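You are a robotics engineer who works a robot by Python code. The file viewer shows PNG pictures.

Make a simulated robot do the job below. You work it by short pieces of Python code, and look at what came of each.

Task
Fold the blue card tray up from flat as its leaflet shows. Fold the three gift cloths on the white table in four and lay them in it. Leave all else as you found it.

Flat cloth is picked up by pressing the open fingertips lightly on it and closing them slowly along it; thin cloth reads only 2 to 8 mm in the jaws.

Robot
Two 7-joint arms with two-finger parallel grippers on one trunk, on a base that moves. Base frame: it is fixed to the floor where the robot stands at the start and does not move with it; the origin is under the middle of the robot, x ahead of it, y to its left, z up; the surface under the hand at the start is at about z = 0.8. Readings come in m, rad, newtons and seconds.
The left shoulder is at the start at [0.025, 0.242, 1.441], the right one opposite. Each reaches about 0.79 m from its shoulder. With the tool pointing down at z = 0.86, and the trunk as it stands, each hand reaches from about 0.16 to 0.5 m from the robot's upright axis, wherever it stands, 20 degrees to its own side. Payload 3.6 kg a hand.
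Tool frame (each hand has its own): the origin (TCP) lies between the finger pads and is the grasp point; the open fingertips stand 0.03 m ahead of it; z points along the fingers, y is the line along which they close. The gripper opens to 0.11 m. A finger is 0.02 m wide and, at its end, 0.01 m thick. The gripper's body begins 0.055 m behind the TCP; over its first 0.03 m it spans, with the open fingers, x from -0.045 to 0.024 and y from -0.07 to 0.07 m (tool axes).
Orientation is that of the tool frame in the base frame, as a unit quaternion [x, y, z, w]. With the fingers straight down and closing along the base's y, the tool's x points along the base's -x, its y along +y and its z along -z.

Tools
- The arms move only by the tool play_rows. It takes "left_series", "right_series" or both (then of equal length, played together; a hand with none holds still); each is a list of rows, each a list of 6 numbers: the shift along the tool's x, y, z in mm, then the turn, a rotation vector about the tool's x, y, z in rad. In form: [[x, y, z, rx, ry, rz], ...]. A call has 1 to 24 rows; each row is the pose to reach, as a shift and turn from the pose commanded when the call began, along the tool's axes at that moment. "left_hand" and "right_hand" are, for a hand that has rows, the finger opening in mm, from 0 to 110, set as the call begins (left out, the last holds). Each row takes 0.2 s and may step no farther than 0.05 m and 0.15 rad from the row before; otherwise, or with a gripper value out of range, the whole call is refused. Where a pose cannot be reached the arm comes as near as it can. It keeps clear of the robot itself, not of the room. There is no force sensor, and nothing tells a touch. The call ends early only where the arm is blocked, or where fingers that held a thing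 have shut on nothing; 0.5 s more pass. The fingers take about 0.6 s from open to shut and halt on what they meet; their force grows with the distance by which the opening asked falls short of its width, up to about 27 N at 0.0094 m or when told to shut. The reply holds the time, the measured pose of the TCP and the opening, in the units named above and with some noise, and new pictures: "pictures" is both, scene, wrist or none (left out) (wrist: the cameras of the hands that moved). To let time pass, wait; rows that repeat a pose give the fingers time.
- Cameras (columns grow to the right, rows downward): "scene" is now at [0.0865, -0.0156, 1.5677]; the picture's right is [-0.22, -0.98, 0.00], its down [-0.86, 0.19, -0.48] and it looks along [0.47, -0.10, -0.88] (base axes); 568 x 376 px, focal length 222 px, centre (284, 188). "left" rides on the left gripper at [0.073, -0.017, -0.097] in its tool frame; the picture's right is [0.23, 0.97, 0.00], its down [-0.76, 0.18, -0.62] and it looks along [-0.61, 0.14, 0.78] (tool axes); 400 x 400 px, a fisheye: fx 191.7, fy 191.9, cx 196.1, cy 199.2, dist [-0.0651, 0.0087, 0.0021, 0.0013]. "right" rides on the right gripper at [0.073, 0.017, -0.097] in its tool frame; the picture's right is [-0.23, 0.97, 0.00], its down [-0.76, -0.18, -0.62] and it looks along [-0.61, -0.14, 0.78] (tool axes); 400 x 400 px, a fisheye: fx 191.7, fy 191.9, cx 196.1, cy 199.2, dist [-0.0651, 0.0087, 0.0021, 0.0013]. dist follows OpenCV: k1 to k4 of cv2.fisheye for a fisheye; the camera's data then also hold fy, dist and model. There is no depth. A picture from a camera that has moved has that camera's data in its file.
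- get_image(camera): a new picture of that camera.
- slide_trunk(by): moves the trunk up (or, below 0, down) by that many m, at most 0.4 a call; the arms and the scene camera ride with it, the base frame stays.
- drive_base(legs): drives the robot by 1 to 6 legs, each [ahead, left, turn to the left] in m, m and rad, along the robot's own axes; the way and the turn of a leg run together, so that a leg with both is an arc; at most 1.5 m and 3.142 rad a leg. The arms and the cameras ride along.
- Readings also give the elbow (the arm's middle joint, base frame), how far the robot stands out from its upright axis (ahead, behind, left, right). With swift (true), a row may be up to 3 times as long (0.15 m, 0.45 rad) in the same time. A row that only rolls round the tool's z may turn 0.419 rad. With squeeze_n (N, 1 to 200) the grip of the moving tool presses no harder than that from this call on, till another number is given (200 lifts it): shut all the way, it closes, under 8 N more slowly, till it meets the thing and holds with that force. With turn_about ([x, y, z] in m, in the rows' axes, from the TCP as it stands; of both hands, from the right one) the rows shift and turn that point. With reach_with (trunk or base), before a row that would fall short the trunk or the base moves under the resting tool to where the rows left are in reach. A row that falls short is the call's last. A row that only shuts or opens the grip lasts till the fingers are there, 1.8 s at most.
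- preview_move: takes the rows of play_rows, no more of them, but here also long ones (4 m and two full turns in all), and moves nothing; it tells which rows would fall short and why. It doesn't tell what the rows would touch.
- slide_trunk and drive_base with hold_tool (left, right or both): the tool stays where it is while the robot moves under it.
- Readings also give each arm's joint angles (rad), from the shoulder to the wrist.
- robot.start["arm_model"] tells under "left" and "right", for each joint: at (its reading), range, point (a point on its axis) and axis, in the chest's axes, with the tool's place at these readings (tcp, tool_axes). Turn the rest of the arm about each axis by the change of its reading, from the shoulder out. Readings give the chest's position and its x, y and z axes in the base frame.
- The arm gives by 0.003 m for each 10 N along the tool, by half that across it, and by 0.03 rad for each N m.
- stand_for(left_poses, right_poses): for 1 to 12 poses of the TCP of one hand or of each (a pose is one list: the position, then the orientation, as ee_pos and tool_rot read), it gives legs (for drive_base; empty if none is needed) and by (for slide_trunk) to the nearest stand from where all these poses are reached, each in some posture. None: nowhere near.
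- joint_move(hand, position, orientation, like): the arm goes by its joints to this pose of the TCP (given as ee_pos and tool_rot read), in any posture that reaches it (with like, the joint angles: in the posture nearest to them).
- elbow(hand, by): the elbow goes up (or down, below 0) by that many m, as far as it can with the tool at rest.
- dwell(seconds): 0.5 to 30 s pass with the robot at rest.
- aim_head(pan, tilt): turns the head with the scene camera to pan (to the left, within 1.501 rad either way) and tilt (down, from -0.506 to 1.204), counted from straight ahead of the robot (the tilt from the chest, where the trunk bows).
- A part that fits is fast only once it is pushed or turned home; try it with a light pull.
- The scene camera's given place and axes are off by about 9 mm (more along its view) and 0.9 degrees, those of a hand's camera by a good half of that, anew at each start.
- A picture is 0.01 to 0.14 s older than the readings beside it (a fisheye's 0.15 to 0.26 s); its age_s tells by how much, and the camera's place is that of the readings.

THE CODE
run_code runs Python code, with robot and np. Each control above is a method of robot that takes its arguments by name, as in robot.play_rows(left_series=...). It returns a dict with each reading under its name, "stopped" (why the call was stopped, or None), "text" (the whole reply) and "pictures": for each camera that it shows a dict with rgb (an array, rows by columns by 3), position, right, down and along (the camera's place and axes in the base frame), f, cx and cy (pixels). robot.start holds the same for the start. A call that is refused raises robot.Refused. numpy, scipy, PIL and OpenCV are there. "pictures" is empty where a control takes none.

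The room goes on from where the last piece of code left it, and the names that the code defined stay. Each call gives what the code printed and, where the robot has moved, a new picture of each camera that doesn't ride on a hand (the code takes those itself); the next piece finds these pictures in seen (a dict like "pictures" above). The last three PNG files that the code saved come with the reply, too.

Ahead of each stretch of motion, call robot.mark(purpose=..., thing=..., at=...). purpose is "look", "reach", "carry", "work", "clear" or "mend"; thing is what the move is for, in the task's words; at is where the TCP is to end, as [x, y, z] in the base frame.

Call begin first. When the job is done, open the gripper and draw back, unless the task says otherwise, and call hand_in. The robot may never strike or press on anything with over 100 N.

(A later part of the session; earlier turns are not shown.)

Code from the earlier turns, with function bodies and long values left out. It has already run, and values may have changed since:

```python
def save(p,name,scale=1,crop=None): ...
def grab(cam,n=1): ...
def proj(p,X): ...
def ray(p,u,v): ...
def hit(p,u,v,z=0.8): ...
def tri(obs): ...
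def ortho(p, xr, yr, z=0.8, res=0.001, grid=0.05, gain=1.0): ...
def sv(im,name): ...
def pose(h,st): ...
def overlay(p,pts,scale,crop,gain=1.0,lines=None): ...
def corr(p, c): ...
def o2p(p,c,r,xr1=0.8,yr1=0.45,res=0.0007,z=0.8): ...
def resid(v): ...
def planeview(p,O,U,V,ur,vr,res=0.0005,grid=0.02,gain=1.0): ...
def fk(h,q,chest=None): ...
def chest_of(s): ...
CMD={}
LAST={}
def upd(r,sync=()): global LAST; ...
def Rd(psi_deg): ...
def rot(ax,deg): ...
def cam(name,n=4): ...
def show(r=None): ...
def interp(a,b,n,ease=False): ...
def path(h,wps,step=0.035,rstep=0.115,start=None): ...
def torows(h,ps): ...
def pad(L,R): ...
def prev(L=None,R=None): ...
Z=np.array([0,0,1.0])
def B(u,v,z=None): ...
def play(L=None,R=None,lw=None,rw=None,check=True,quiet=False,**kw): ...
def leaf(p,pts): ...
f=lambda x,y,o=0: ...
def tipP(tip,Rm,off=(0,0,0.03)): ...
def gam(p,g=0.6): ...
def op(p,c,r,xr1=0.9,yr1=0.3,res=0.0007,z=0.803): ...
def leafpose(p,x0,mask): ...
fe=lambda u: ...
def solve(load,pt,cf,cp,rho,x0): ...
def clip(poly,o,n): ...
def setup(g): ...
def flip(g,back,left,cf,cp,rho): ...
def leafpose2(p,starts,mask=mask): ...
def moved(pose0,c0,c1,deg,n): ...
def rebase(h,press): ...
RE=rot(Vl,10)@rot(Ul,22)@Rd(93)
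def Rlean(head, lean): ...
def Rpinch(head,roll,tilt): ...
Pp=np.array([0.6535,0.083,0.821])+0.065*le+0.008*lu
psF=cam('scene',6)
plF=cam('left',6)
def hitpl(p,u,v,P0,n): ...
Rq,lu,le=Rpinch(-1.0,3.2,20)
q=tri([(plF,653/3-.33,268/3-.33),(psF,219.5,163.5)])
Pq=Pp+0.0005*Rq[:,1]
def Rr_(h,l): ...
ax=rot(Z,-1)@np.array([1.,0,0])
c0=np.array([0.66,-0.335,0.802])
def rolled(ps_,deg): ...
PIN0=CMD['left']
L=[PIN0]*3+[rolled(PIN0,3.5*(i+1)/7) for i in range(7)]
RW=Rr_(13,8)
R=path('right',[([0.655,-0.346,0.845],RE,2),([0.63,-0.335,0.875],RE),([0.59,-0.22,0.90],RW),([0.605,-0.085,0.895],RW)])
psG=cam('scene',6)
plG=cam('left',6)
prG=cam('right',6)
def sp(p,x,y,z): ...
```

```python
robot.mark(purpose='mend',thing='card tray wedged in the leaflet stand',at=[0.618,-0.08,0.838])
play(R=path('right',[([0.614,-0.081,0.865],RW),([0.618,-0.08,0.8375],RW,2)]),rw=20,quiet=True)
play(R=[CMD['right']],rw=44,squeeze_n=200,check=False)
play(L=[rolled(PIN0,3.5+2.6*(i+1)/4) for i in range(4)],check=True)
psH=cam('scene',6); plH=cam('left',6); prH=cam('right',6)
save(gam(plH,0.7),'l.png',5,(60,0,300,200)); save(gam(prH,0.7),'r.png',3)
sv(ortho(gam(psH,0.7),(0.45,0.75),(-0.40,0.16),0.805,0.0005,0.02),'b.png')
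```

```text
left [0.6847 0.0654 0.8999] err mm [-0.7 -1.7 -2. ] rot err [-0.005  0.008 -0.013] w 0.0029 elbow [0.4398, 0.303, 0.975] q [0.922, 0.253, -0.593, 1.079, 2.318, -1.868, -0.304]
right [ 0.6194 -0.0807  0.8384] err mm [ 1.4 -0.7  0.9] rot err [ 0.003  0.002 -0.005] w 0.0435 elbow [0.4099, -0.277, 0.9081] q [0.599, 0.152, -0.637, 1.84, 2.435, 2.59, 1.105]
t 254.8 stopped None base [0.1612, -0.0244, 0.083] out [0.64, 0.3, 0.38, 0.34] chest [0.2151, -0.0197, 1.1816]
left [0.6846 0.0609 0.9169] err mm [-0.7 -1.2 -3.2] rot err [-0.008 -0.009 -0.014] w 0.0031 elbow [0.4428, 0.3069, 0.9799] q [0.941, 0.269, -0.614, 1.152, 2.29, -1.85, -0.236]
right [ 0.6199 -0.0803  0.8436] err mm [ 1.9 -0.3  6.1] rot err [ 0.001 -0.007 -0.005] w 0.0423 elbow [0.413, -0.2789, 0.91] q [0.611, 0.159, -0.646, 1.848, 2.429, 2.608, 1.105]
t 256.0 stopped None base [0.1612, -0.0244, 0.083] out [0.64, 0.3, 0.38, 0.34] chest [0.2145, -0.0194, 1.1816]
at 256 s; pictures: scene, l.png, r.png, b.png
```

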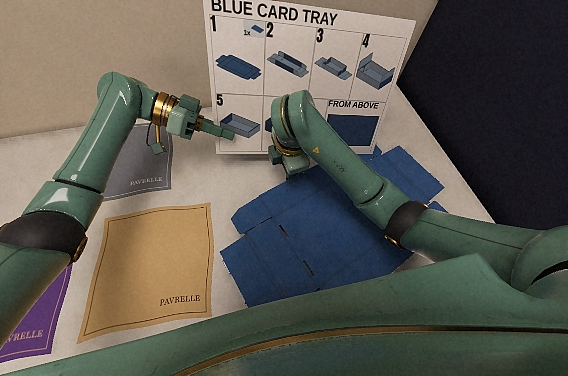

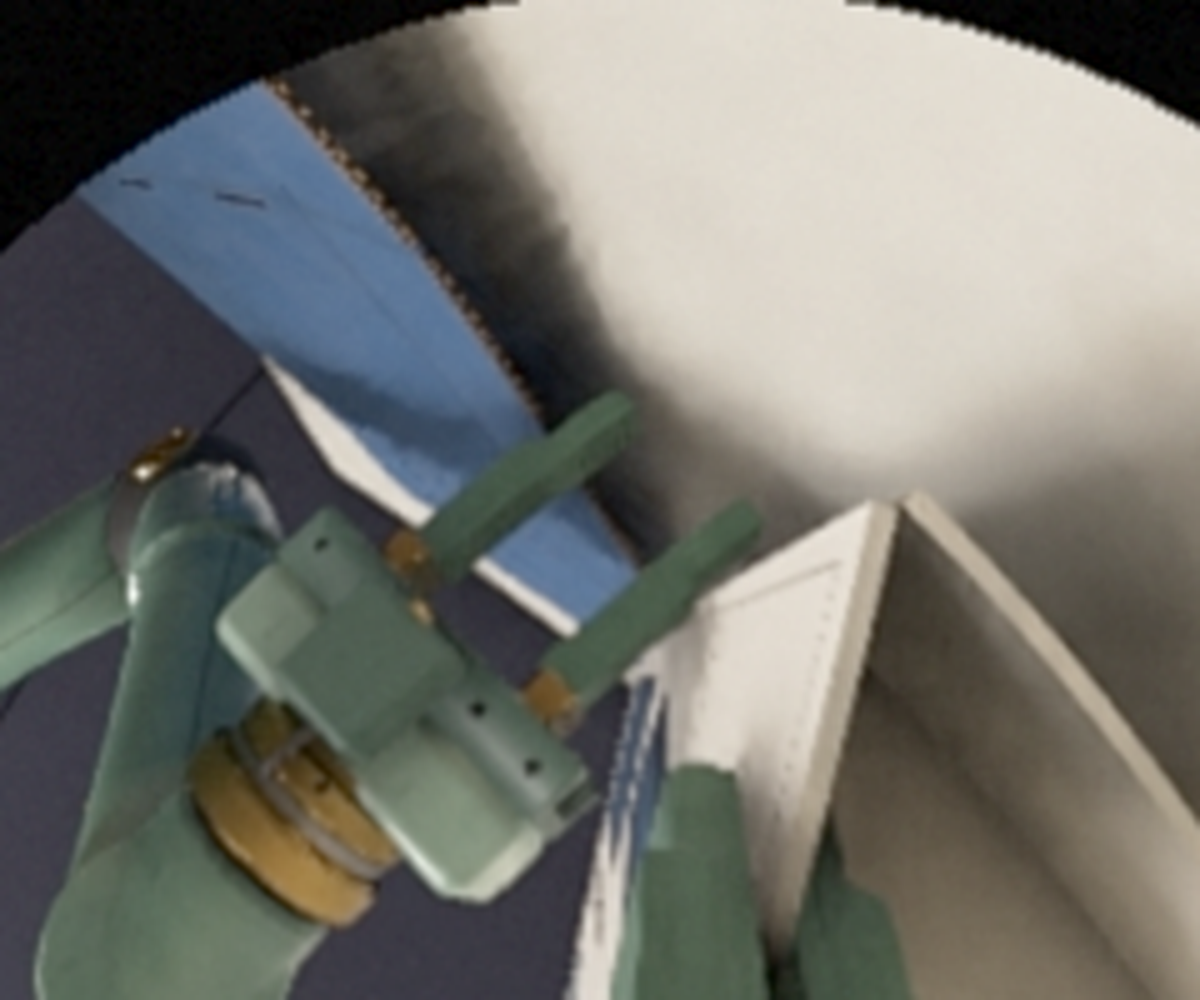

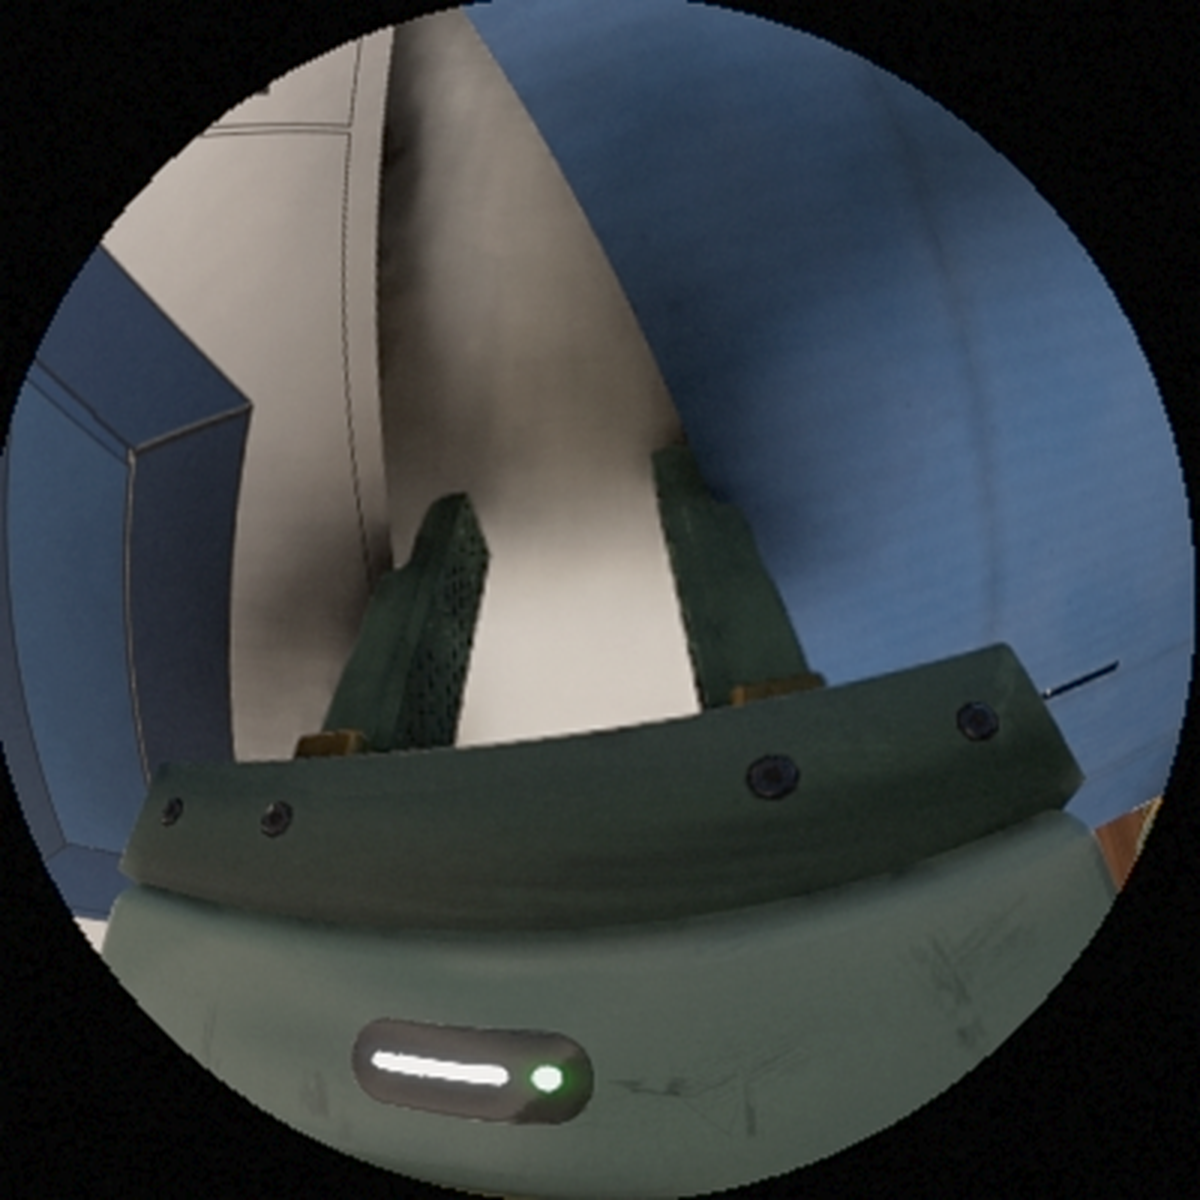

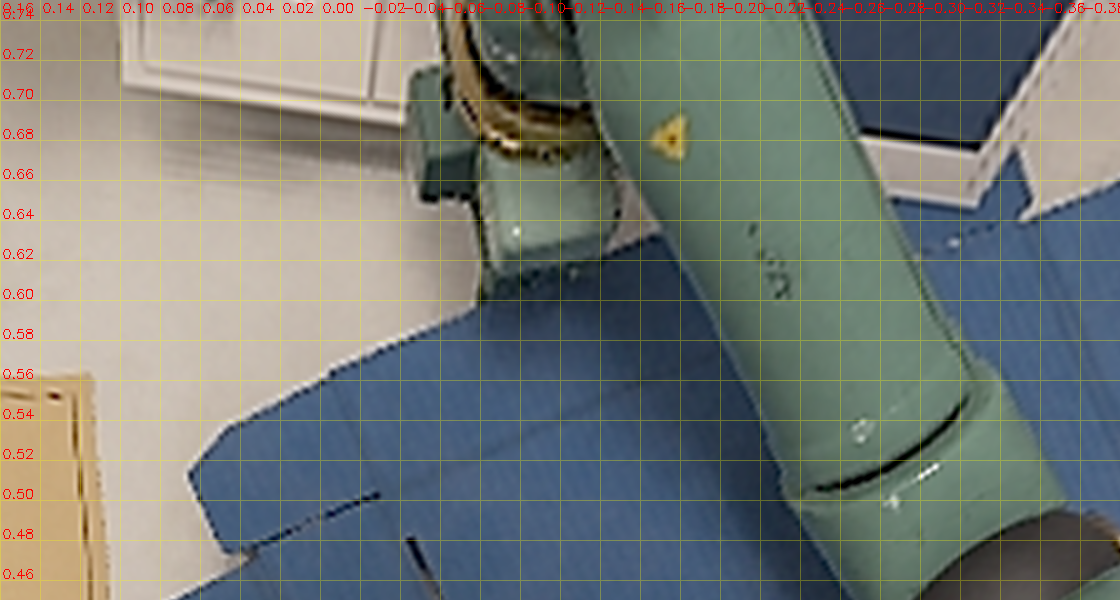

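```python
RW0=CMD['right']; w0=LAST['right_width']; dW=np.array([np.cos(np.radians(13)),np.sin(np.radians(13)),0])
LOG=[]
play(R=[CMD['right']],rw=110,check=False,quiet=True)
for i in range(7):
    r=robot.dwell(seconds=3); upd(r); w=r['right_width']
    LOG.append((r['t'],w)); print(round(r['t'],1),round(w*1000,1),pose('right',r)[0]-CMD['right'][0],pose('left',r)[0]-CMD['left'][0])
    if w>0.075: break
    play(R=[(RW0[0]-dW*(w-w0)/2,RW0[1])],check=False,quiet=True)
w=LAST['right_width']
play(R=[(RW0[0]-dW*(w-w0)/2,RW0[1])],rw=w*1000+1,check=False)
psI=cam('scene',8); plI=cam('left',6); prI=cam('right',6)
save(gam(plI,0.7),'l.png',5,(60,0,300,200)); save(gam(prI,0.7),'r.png',2)
a=ortho(gam(psH,0.7),(0.56,0.72),(-0.42,-0.22),0.805,0.0003,0.01); b=ortho(gam(psI,0.7),(0.56,0.72),(-0.42,-0.22),0.805,0.0003,0.01)
sv(np.hstack([a,b]),'b.png')
```

```text
264.6 54.0 [-0.0001 -0.0005  0.005 ] [-0.0001 -0.0007 -0.0022]
269.0 57.0 [ 0.0012 -0.0006  0.005 ] [-0.0012 -0.0023 -0.0027]
272.9 59.5 [ 0.0012 -0.0003  0.0047] [-0.0013 -0.0023 -0.0026]
277.6 62.4 [0.0008 0.0001 0.0045] [-0.0008 -0.0018 -0.0025]
281.7 65.0 [0.0008 0.0004 0.0043] [-0.0006 -0.0014 -0.0024]
285.6 67.4 [0.001  0.0005 0.004 ] [-0.0004 -0.0013 -0.0024]
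290.0 70.3 [0.0004 0.0003 0.004 ] [-0.0004 -0.0012 -0.0021]
left [0.6846 0.0609 0.9179] err mm [-0.7 -1.2 -2.2] rot err [-0.015  0.003 -0.024] w 0.0032 elbow [0.445, 0.3061, 0.9819] q [0.951, 0.265, -0.618, 1.134, 2.313, -1.868, -0.232]
right [ 0.6053 -0.0828  0.8415] err mm [1.2 0.4 4. ] rot err [ 0.003 -0.013  0.019] w 0.0712 elbow [0.4028, -0.286, 0.9052] q [0.574, 0.178, -0.656, 1.913, 2.416, 2.621, 1.091]
t 291.0 stopped None base [0.1613, -0.0244, 0.083] out [0.64, 0.3, 0.38, 0.34] chest [0.2149, -0.0195, 1.1813]
at 291 s; pictures: scene, l.png, r.png, b.png
```

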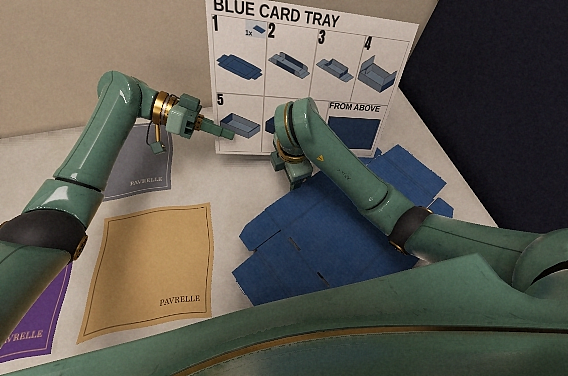

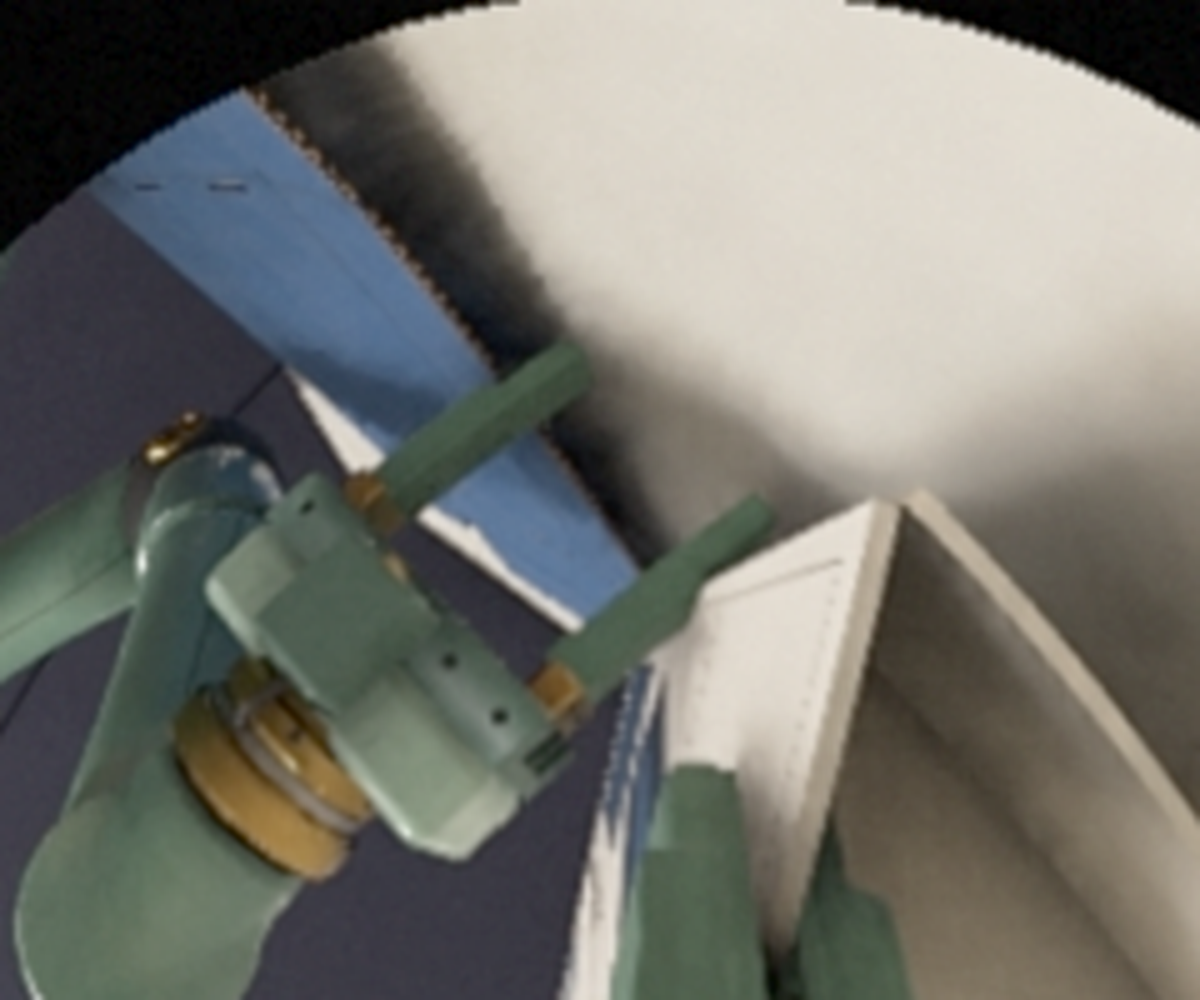

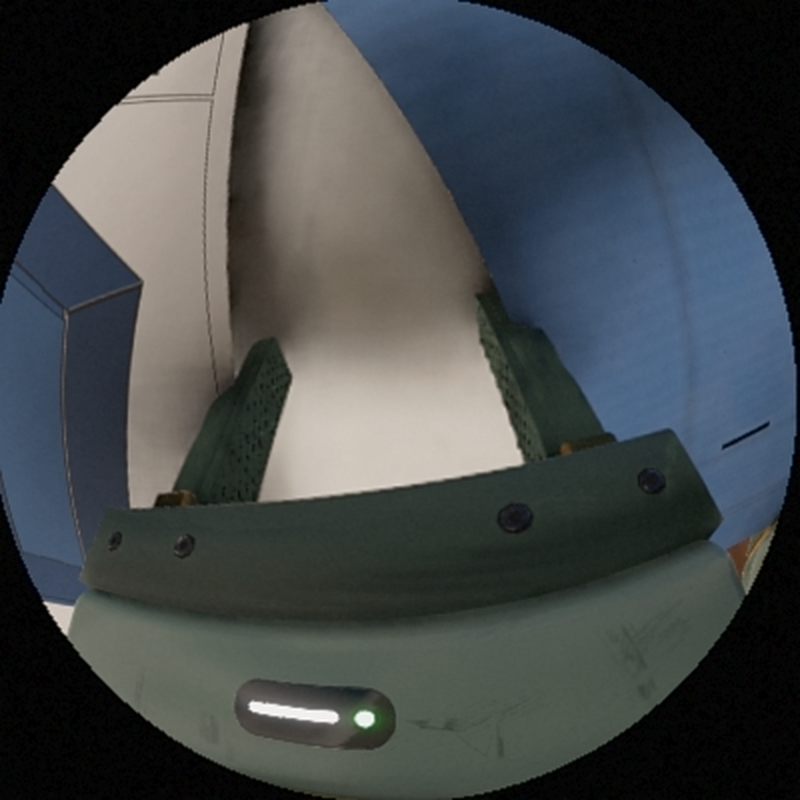

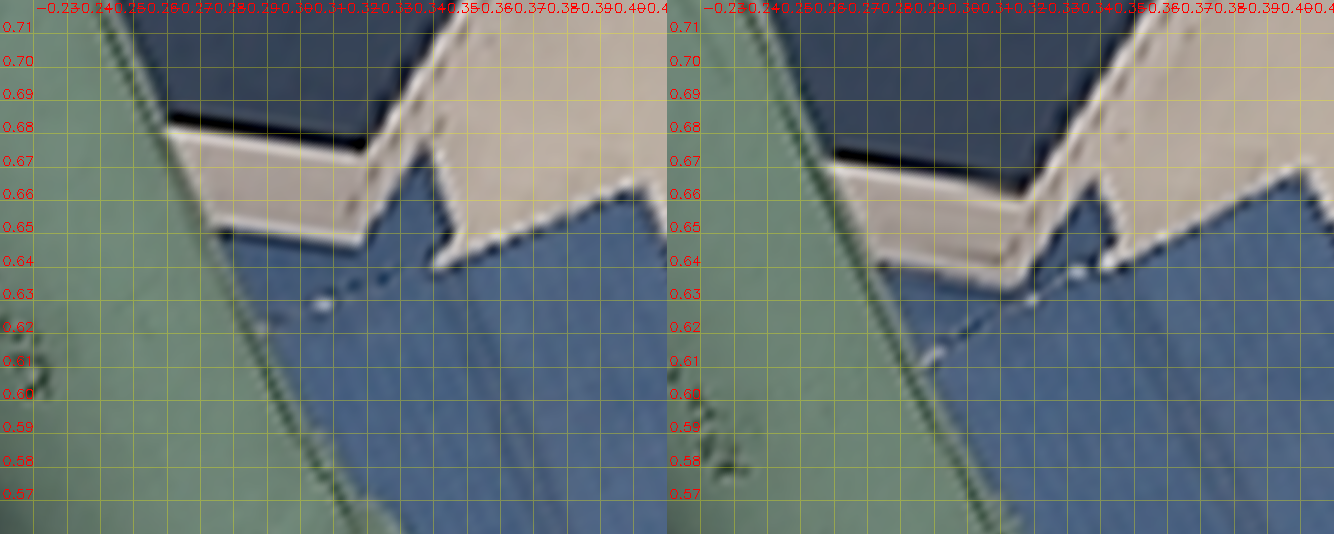

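```python
def fitplane(p,uvs):
    D=np.array([ray(p,u,v) for u,v in uvs]); D/=np.linalg.norm(D,axis=1)[:,None]
    for _ in range(3):
        n=np.linalg.svd(D)[2][-1]; e=np.abs(D@n); D=D[e<=max(2.5*np.median(e),1e-4)]
    return n,np.median(e)
def edge_rows(p,rows,u0,u1,fun):
    im=p['rgb'].astype(float); out=[]
    for v in rows:
        s=fun(im[v]); a,b=int(u0(v)),int(u1(v)); g=np.gradient(s)[a:b]; k=np.argmax(g)
        if 0<k<len(g)-1:
            d=0.5*(g[k-1]-g[k+1])/(g[k-1]-2*g[k]+g[k+1]); out.append((a+k+d,v))
    return out
blue=lambda r:(r[:,2]-r[:,0])/(r.sum(1)+10)
dark=lambda r:-r.sum(1)
def lines(p,wall,plate,vl):
    W=edge_rows(p,range(wall[0][1],wall[1][1],2),lambda v:np.interp(v,[w[1] for w in wall],[w[0] for w in wall])-10,lambda v:np.interp(v,[w[1] for w in wall],[w[0] for w in wall])+14,blue)
    Pn=edge_rows(p,range(plate[0][1],plate[-1][1],2),lambda v:np.interp(v,[w[1] for w in plate],[w[0] for w in plate])-4,lambda v:np.interp(v,[w[1] for w in plate],[w[0] for w in plate])+5,dark)
    nw,ew=fitplane(p,W); npl,ep=fitplane(p,Pn)
    dA=np.cross(nw,npl); dA/=np.linalg.norm(dA); dA*=-np.sign(dA[2])
    return nw,npl,dA,ew,ep,ray(p,*vl)
res={}
for nm,p,wall,plate,vl in [('G',prG,[(152,22),(220,150)],[(145,20),(141,85),(142,115)],(134,58.5)),('H',prH,[(158,8),(226,135)],[(131,12),(126,80),(127,130)],(116.5,43)),('I',prI,[(166,4),(243,135)],[(124,14),(116,80),(114,135)],(106,49))]:
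    nw,npl,dA,ew,ep,dv=lines(p,wall,plate,vl); res[nm]=(nw,npl,dA,dv)
    roll={'G':6.7,'H':9.1,'I':9.1}[nm]
    o=np.array(p['position'])
    zE=lambda y:0.8075+np.tan(np.radians(roll))*(y+0.325)
    def onE(d):
        t=(0.8075+np.tan(np.radians(roll))*(o[1]+0.325)-o[2])/(d[2]-np.tan(np.radians(roll))*d[1]); return o+t*d
    A_=onE(dA)
    # foot of the printed line on the bottom edge
    dvp=dv-(dv@npl)*npl
    print(nm,'A',A_,'print line',onE(dvp),'dist',np.linalg.norm(A_-onE(dvp)),ew,ep)
    nR=rot([1,0,0],roll)@Z
    eE=np.cross(npl,nR); eE/=np.linalg.norm(eE); eW=np.cross(nw,nR); eW/=np.linalg.norm(eW)
    print('   headings',np.degrees(np.arctan(eE[0]/-eE[1])),np.degrees(np.arctan(eW[0]/-eW[1])))
for nm,p in (('H',psH),('I',psI)):
    sv(ortho(gam(p,0.7),(0.35,0.75),(-0.45,0.16),0.815,0.0006,0.02),nm+'.png')
```

```text
G A [ 0.6524 -0.2182  0.82  ] print line [ 0.653  -0.1669  0.8261] dist 0.05170767875786161 0.0004188531200433306 0.00031977988930426355
   headings -0.6451539525217262 26.635273480800223
H A [ 0.6498 -0.2184  0.8246] print line [ 0.6506 -0.1687  0.8325] dist 0.05036197815850514 0.00047192795699432864 0.00019938823859215279
   headings -0.9919069198971485 26.078849566237984
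I A [ 0.6403 -0.225   0.8235] print line [ 0.643  -0.1671  0.8328] dist 0.058696990084282516 0.0005589098140179277 0.0003587532397778889
   headings -2.7464461430795923 31.16846499562219
at 291 s; pictures: H.png, I.png
```

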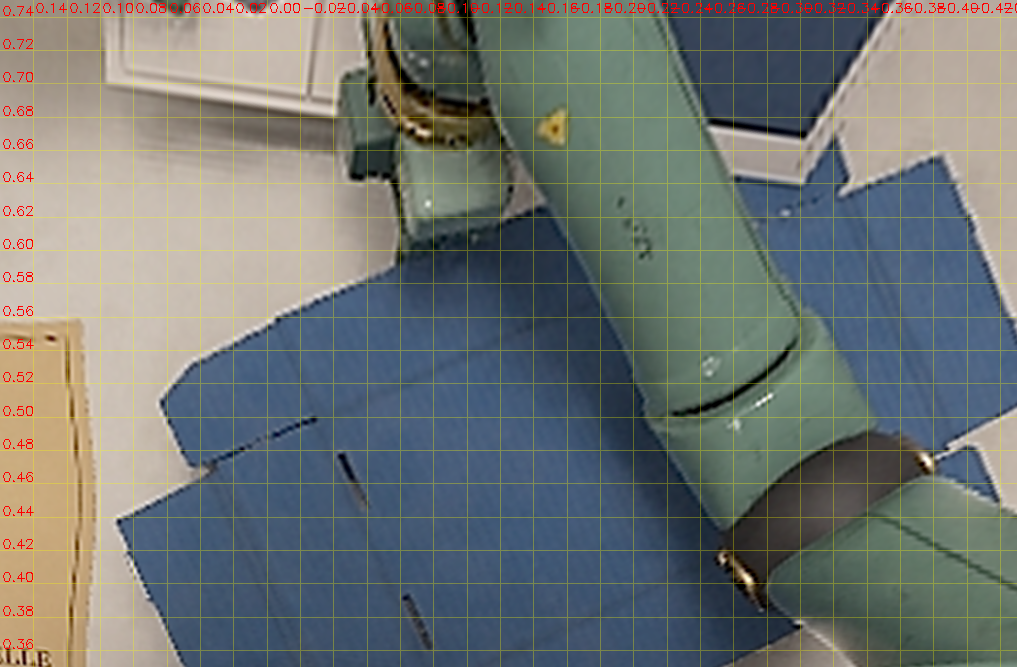

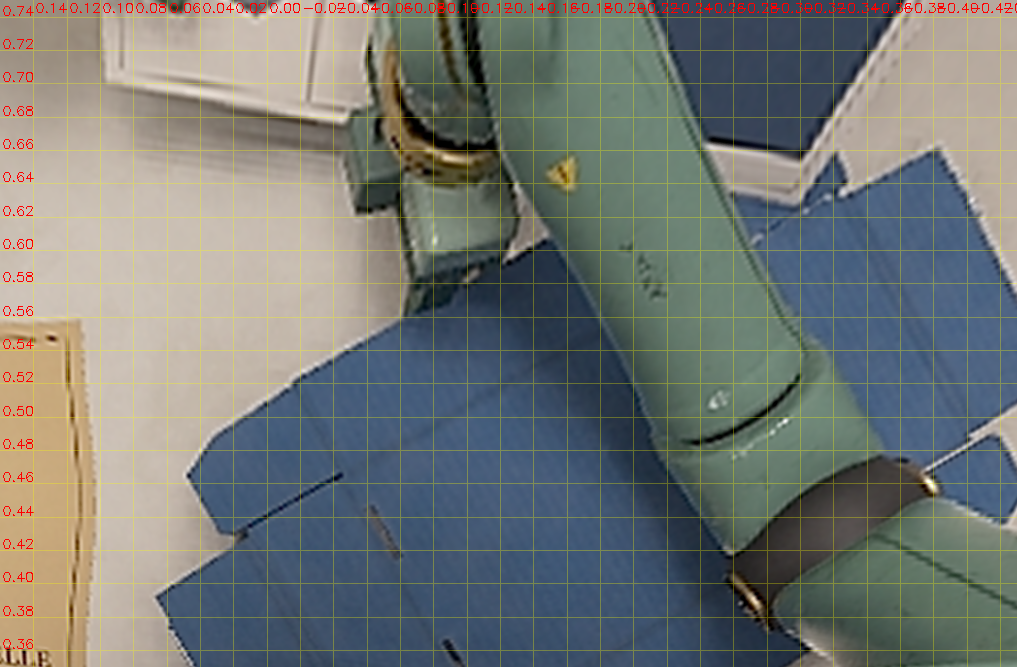

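```python
robot.mark(purpose='mend',thing='card tray wedged in the leaflet stand',at=[0.605,-0.083,0.84])
RW1=CMD['right']; PIN1=CMD['left']; w1=LAST['right_width']; Jp=np.array([0.645,-0.265,0.81])
def yawed(ps_,deg,c): Q=rot(Z,deg); return (c+Q@(ps_[0]-c),Q@ps_[1])
play(R=[CMD['right']],rw=110,check=False,quiet=True)
for i in range(9):
    w=LAST['right_width']
    play(L=[yawed(PIN1,-np.degrees((w+0.001-w1)/2/0.187),Jp)],check=False,quiet=True)
    r=robot.dwell(seconds=3.5); upd(r); w=r['right_width']
    LOG.append((r['t'],w)); print(round(r['t'],1),round(w*1000,1),pose('right',r)[0]-CMD['right'][0],pose('left',r)[0]-CMD['left'][0])
    if w>0.098: break
w=LAST['right_width']
play(R=[CMD['right']],rw=w*1000+1,check=False)
psJ=cam('scene',8); plJ=cam('left',6); prJ=cam('right',6)
save(gam(plJ,0.7),'l.png',5,(60,0,300,200)); save(gam(prJ,0.7),'r.png',2)
a=ortho(gam(psI,0.7),(0.56,0.72),(-0.42,-0.22),0.805,0.0003,0.01); b=ortho(gam(psJ,0.7),(0.56,0.72),(-0.42,-0.22),0.805,0.0003,0.01)
sv(np.hstack([a,b]),'b.png')
```

```text
300.4 77.1 [0.0003 0.0003 0.0037] [-0.0004 -0.0008 -0.0017]
304.7 80.0 [ 0.0002 -0.0001  0.0034] [-0.0004 -0.0012 -0.0015]
308.9 82.9 [ 0.0002 -0.0002  0.0035] [ 0.0001 -0.0015 -0.001 ]
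313.2 85.7 [-0.0002 -0.0004  0.0028] [-0.0003 -0.0008 -0.0015]
317.4 88.7 [-0.     -0.0003  0.003 ] [-0.0002 -0.0008 -0.001 ]
321.6 91.6 [ 0.0002 -0.0005  0.0026] [-0.0001 -0.0002 -0.0011]
325.8 93.4 [ 0.0002 -0.0006  0.0027] [-0.0006 -0.0003 -0.0009]
329.9 94.5 [ 0.0005 -0.0006  0.0028] [-0.0009 -0.0004 -0.0008]
334.0 95.3 [ 0.0008 -0.0006  0.0026] [-0.001  -0.0001 -0.0016]
left [0.7055 0.0587 0.9185] err mm [-0.9 -0.1 -1.6] rot err [-0.02   0.007 -0.021] w 0.0032 elbow [0.4709, 0.282, 1.007] q [1.066, 0.183, -0.634, 0.883, 2.375, -1.983, -0.311]
right [ 0.6048 -0.0838  0.8401] err mm [ 0.7 -0.6  2.6] rot err [ 0.005 -0.014  0.009] w 0.0954 elbow [0.4012, -0.2851, 0.9041] q [0.565, 0.178, -0.653, 1.913, 2.412, 2.615, 1.1]
t 334.4 stopped None base [0.1612, -0.0244, 0.083] out [0.68, 0.3, 0.36, 0.34] chest [0.2149, -0.0196, 1.1813]
at 334 s; pictures: scene, l.png, r.png, b.png
```

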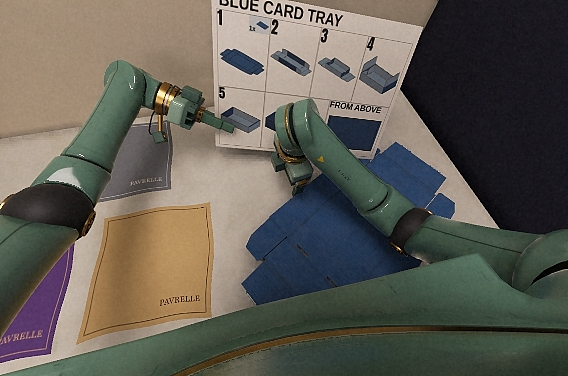

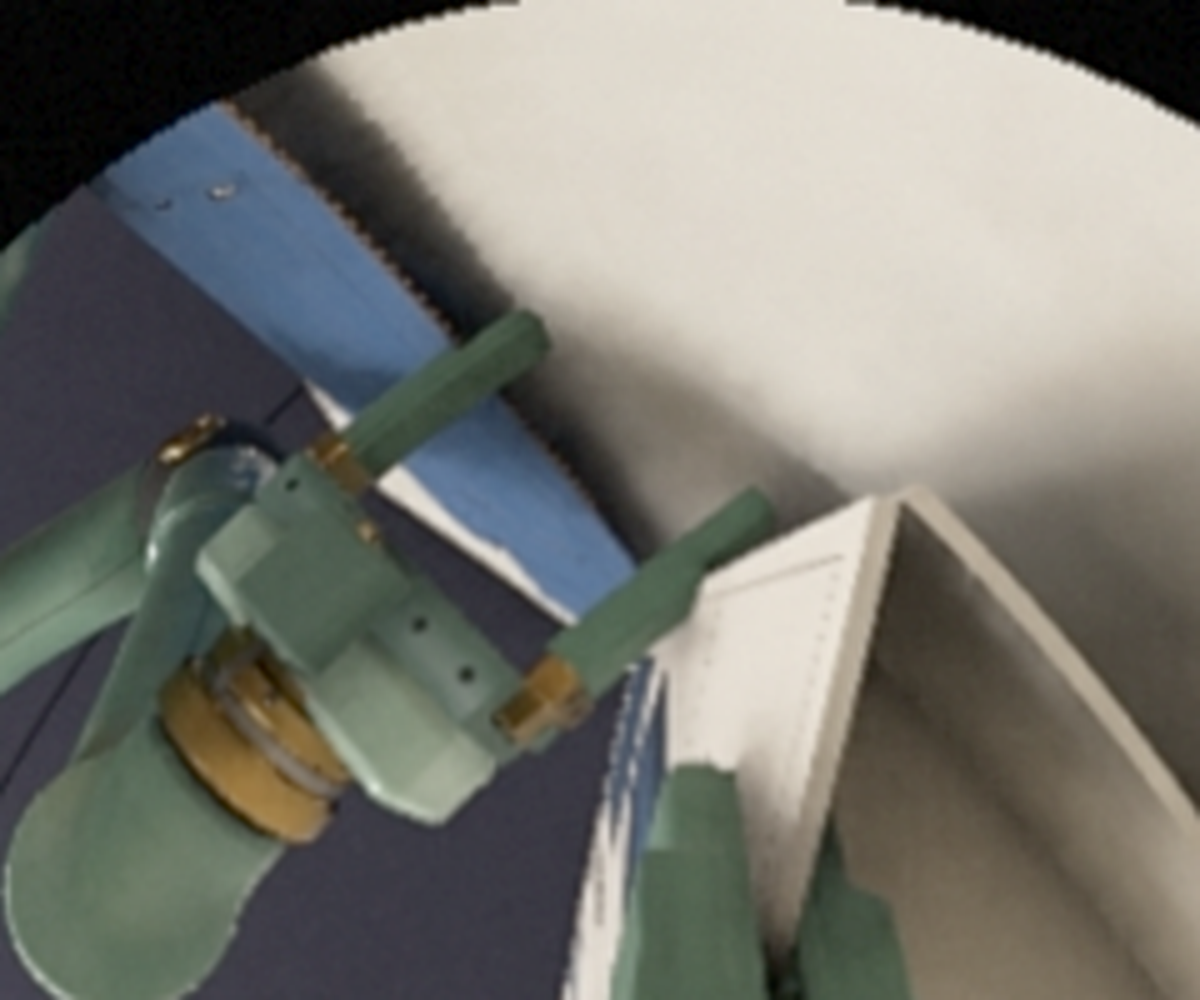

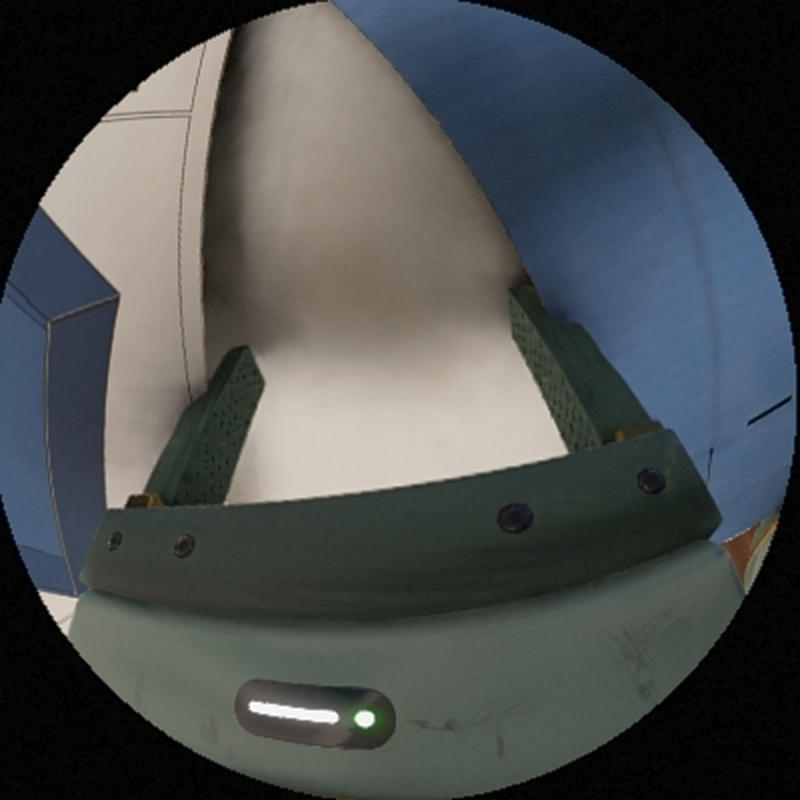

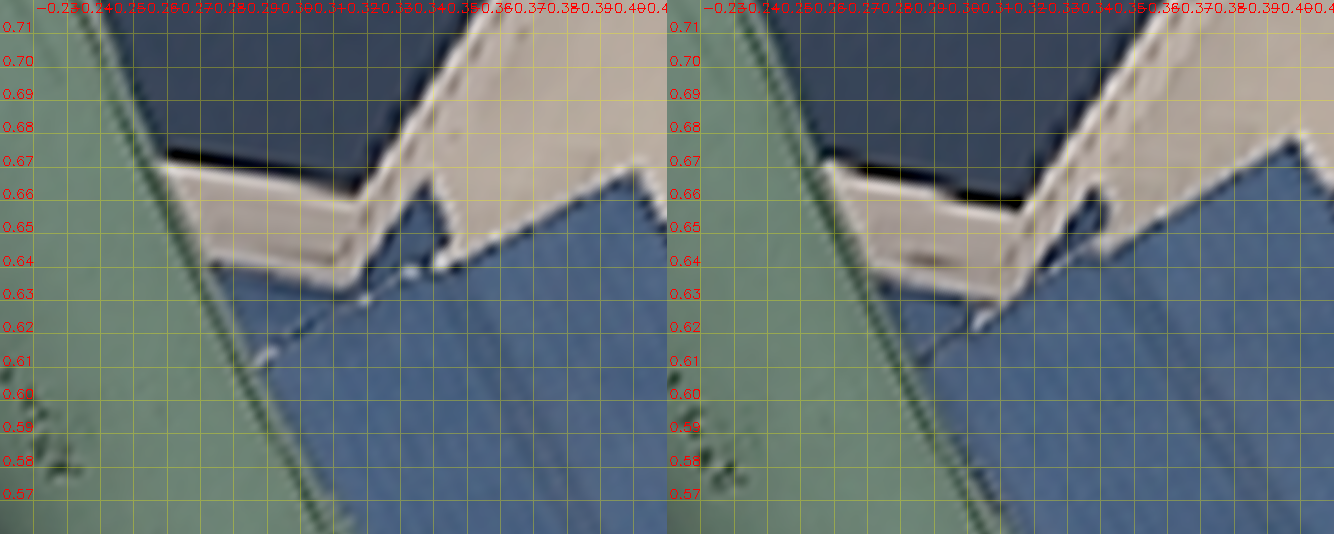

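```python
play(R=[CMD['right']],rw=110,check=False,quiet=True)
print(LAST['t'],LAST['right_width'])
for i in range(6):
    r=robot.dwell(seconds=4); upd(r); w=r['right_width']
    LOG.append((r['t'],w)); print(round(r['t'],1),round(w*1000,1),pose('right',r)[0]-CMD['right'][0],pose('left',r)[0]-CMD['left'][0])
psK=cam('scene',8); prK=cam('right',6)
a=ortho(gam(psJ,0.7),(0.56,0.72),(-0.42,-0.22),0.805,0.0003,0.01); b=ortho(gam(psK,0.7),(0.56,0.72),(-0.42,-0.22),0.805,0.0003,0.01)
sv(np.hstack([a,b]),'b.png')
```

```text
339.6 0.0966
343.7 97.3 [ 0.0003 -0.0007  0.0027] [ 0.0001 -0.0001 -0.0008]
347.8 108.6 [-0.0001 -0.0001  0.003 ] [ 0.0007 -0.0013 -0.0016]
351.9 108.3 [-0.0003 -0.0002  0.0026] [ 0.0016 -0.0007 -0.0011]
356.0 108.3 [-0.      0.0004  0.0026] [ 0.0018 -0.0007 -0.0009]
360.1 108.1 [-0.0004  0.0006  0.0025] [ 0.0017 -0.0007 -0.001 ]
364.2 108.2 [-0.0004  0.0006  0.0024] [ 0.0017 -0.0008 -0.0011]
at 366 s; pictures: scene, b.png
```

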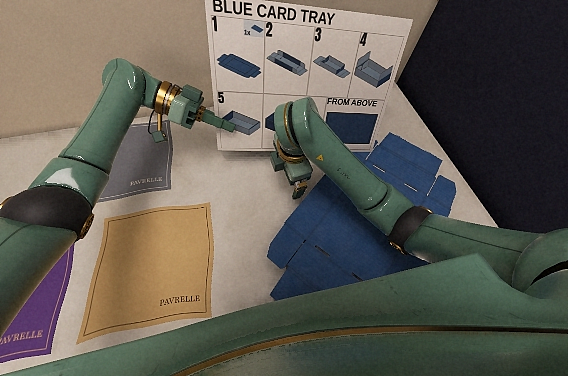

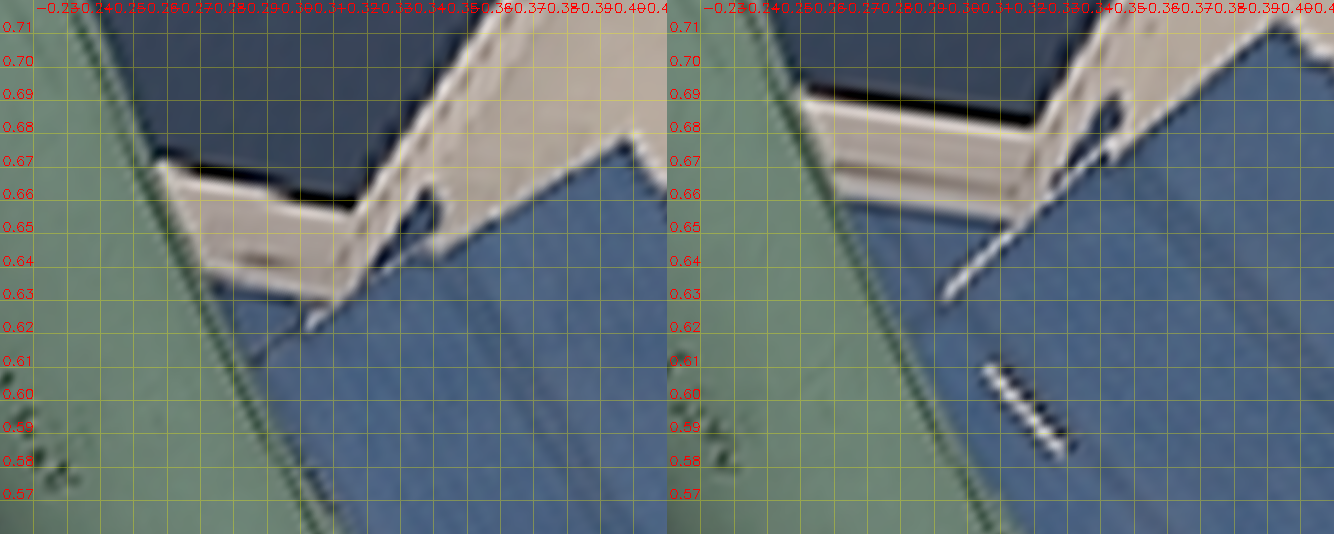

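```python
plK=cam('left',6)
save(gam(plK,0.7),'l.png',3); save(gam(prK,0.7),'r.png',2); save(gam(psK,0.8),'s.png',4,(200,60,500,310))
show()
```

```text
left [0.7081 0.058  0.919 ] err mm [ 1.7 -0.8 -1.1] rot err [ 0.008 -0.004  0.009] w 0.003 elbow [0.469, 0.2858, 1.005] q [1.056, 0.195, -0.635, 0.929, 2.328, -1.939, -0.291]
right [ 0.6037 -0.0826  0.8399] err mm [-0.4  0.6  2.4] rot err [ 0.008  0.005 -0.003] w 0.1082 elbow [0.4039, -0.285, 0.905] q [0.574, 0.176, -0.654, 1.904, 2.416, 2.637, 1.103]
t 364.2 stopped None base [0.1612, -0.0244, 0.083] out [0.67, 0.3, 0.36, 0.34] chest [0.215, -0.0194, 1.1813]
at 369 s; pictures: l.png, r.png, s.png
```

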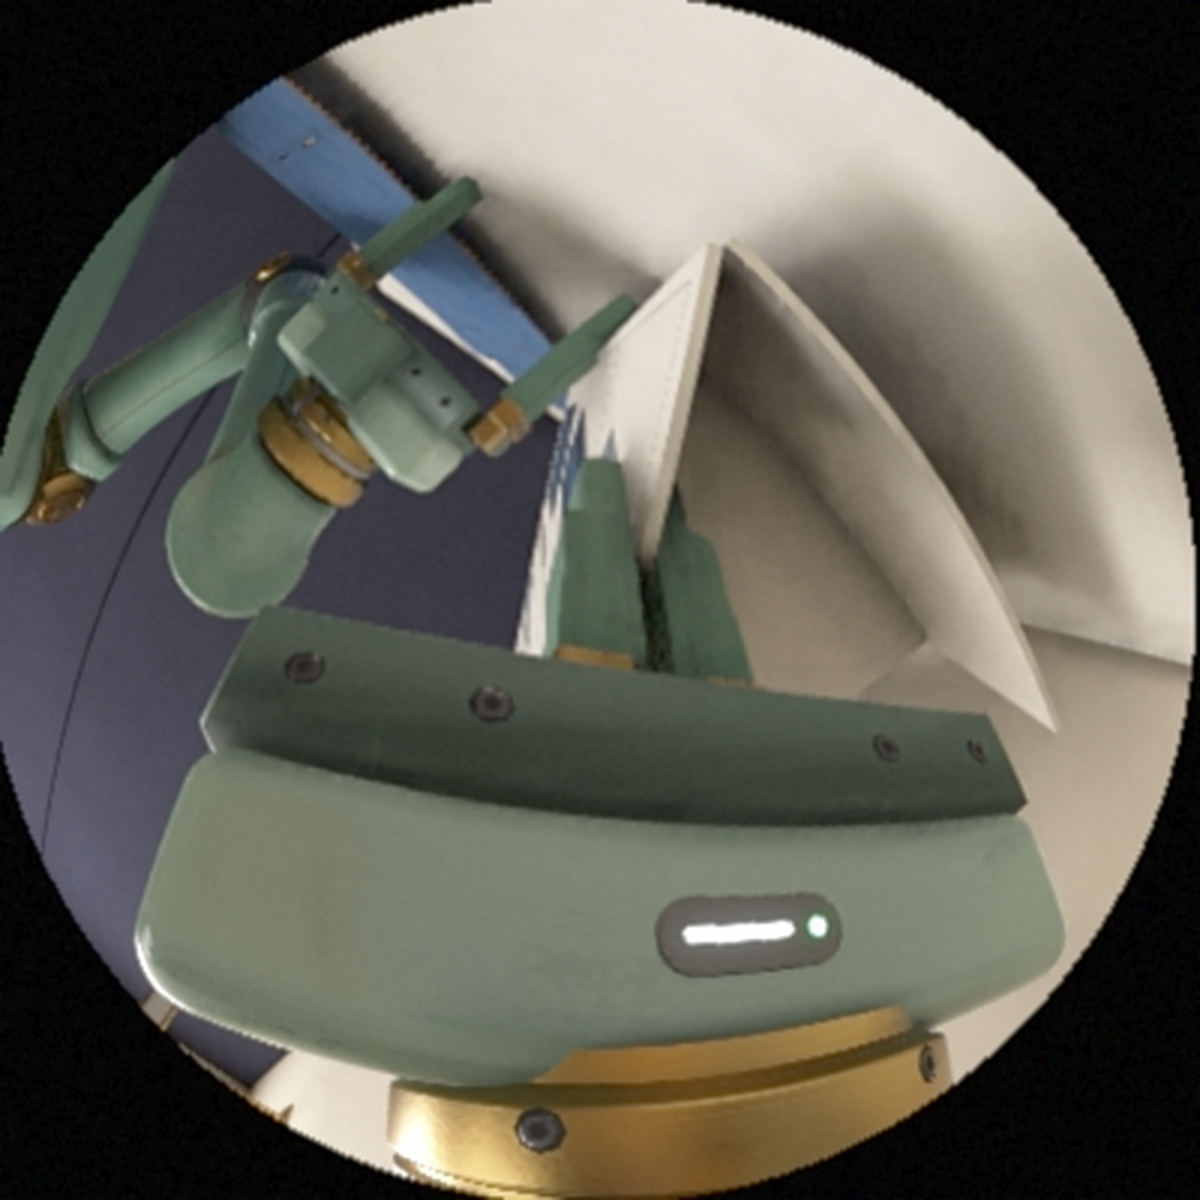

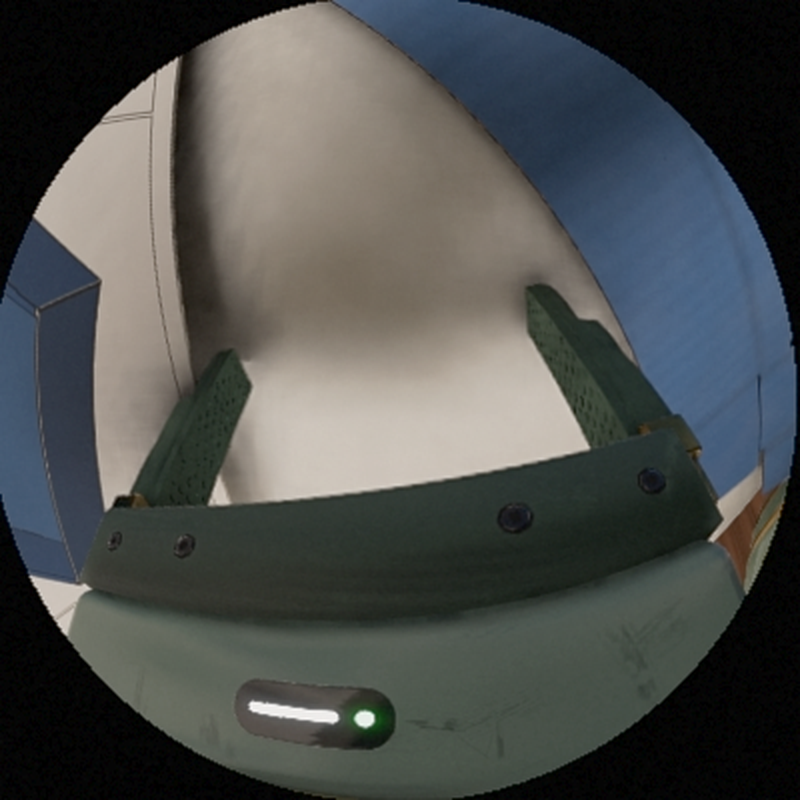

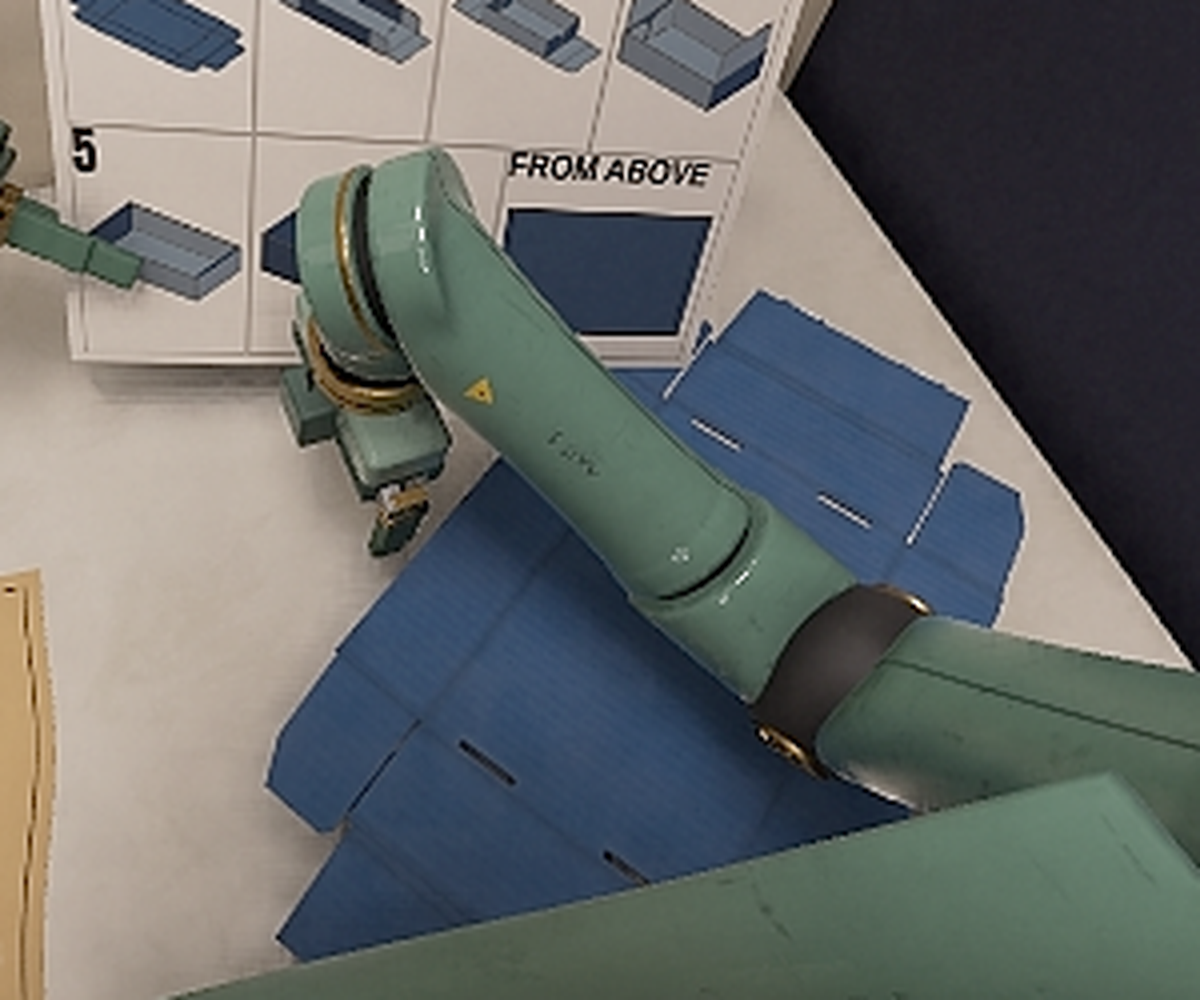

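```python
for nm,p,wall,plate,vl in [('J',prJ,[(170,4),(258,125)],[(116,18),(102,80),(101,135)],(95.5,57)),('K',prK,[(175,6),(300,145)],[(90,30),(86,80),(90,135)],(76.5,57))]:
    im=p['rgb'].astype(float); bl=(im[...,2]-im[...,0])/(im.sum(2)+10)
    W=[]
    for v in range(wall[0][1],wall[1][1],2):
        s=bl[v]; k=150+np.argmax(s[150:330]>0.04); W.append((k-1+(0.04-s[k-1])/(s[k]-s[k-1]),v))
    Pn=edge_rows(p,range(plate[0][1],plate[-1][1],2),lambda v:np.interp(v,[w[1] for w in plate],[w[0] for w in plate])-4,lambda v:np.interp(v,[w[1] for w in plate],[w[0] for w in plate])+5,dark)
    nw,ew=fitplane(p,W); npl,ep=fitplane(p,Pn); dA=np.cross(nw,npl); dA/=np.linalg.norm(dA); dA*=-np.sign(dA[2]); dv=ray(p,*vl)
    roll=9.1; o=np.array(p['position'])
    A_=onE(dA); dvp=dv-(dv@npl)*npl
    print(nm,'A',A_,'print line',onE(dvp),'dist',np.linalg.norm(A_-onE(dvp)),ew,ep)
    nR=rot([1,0,0],roll)@Z
    eE=np.cross(npl,nR); eE/=np.linalg.norm(eE); eW=np.cross(nw,nR); eW/=np.linalg.norm(eW)
    print('   headings',np.degrees(np.arctan(eE[0]/-eE[1])),np.degrees(np.arctan(eW[0]/-eW[1])))
print('cut K',tri([(psK,200+420/4-.4,60+720/4-.4),(prK,759/2-.25,375/2-.25)]))
sv(ortho(gam(psK,0.7),(0.3,0.80),(-0.55,0.16),0.805,0.0006,0.02),'b.png')
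```

```text
J A [ 0.64   -0.2282  0.823 ] print line [ 0.6476 -0.165   0.8331] dist 0.06444892888263429 0.0006239992688274471 0.0005858712018352706
   headings -6.804562799889323 34.72334579111933
K A [ 0.6574 -0.2407  0.821 ] print line [ 0.6589 -0.1692  0.8325] dist 0.07237801078428396 0.0010085057028571074 0.00035415889159559795
   headings -1.2397931482250684 42.87260092687764
cut K (array([ 0.4345, -0.0934,  0.8196]), [0.0003924948620336352, 0.00039249486203361584])
at 369 s; pictures: b.png
```

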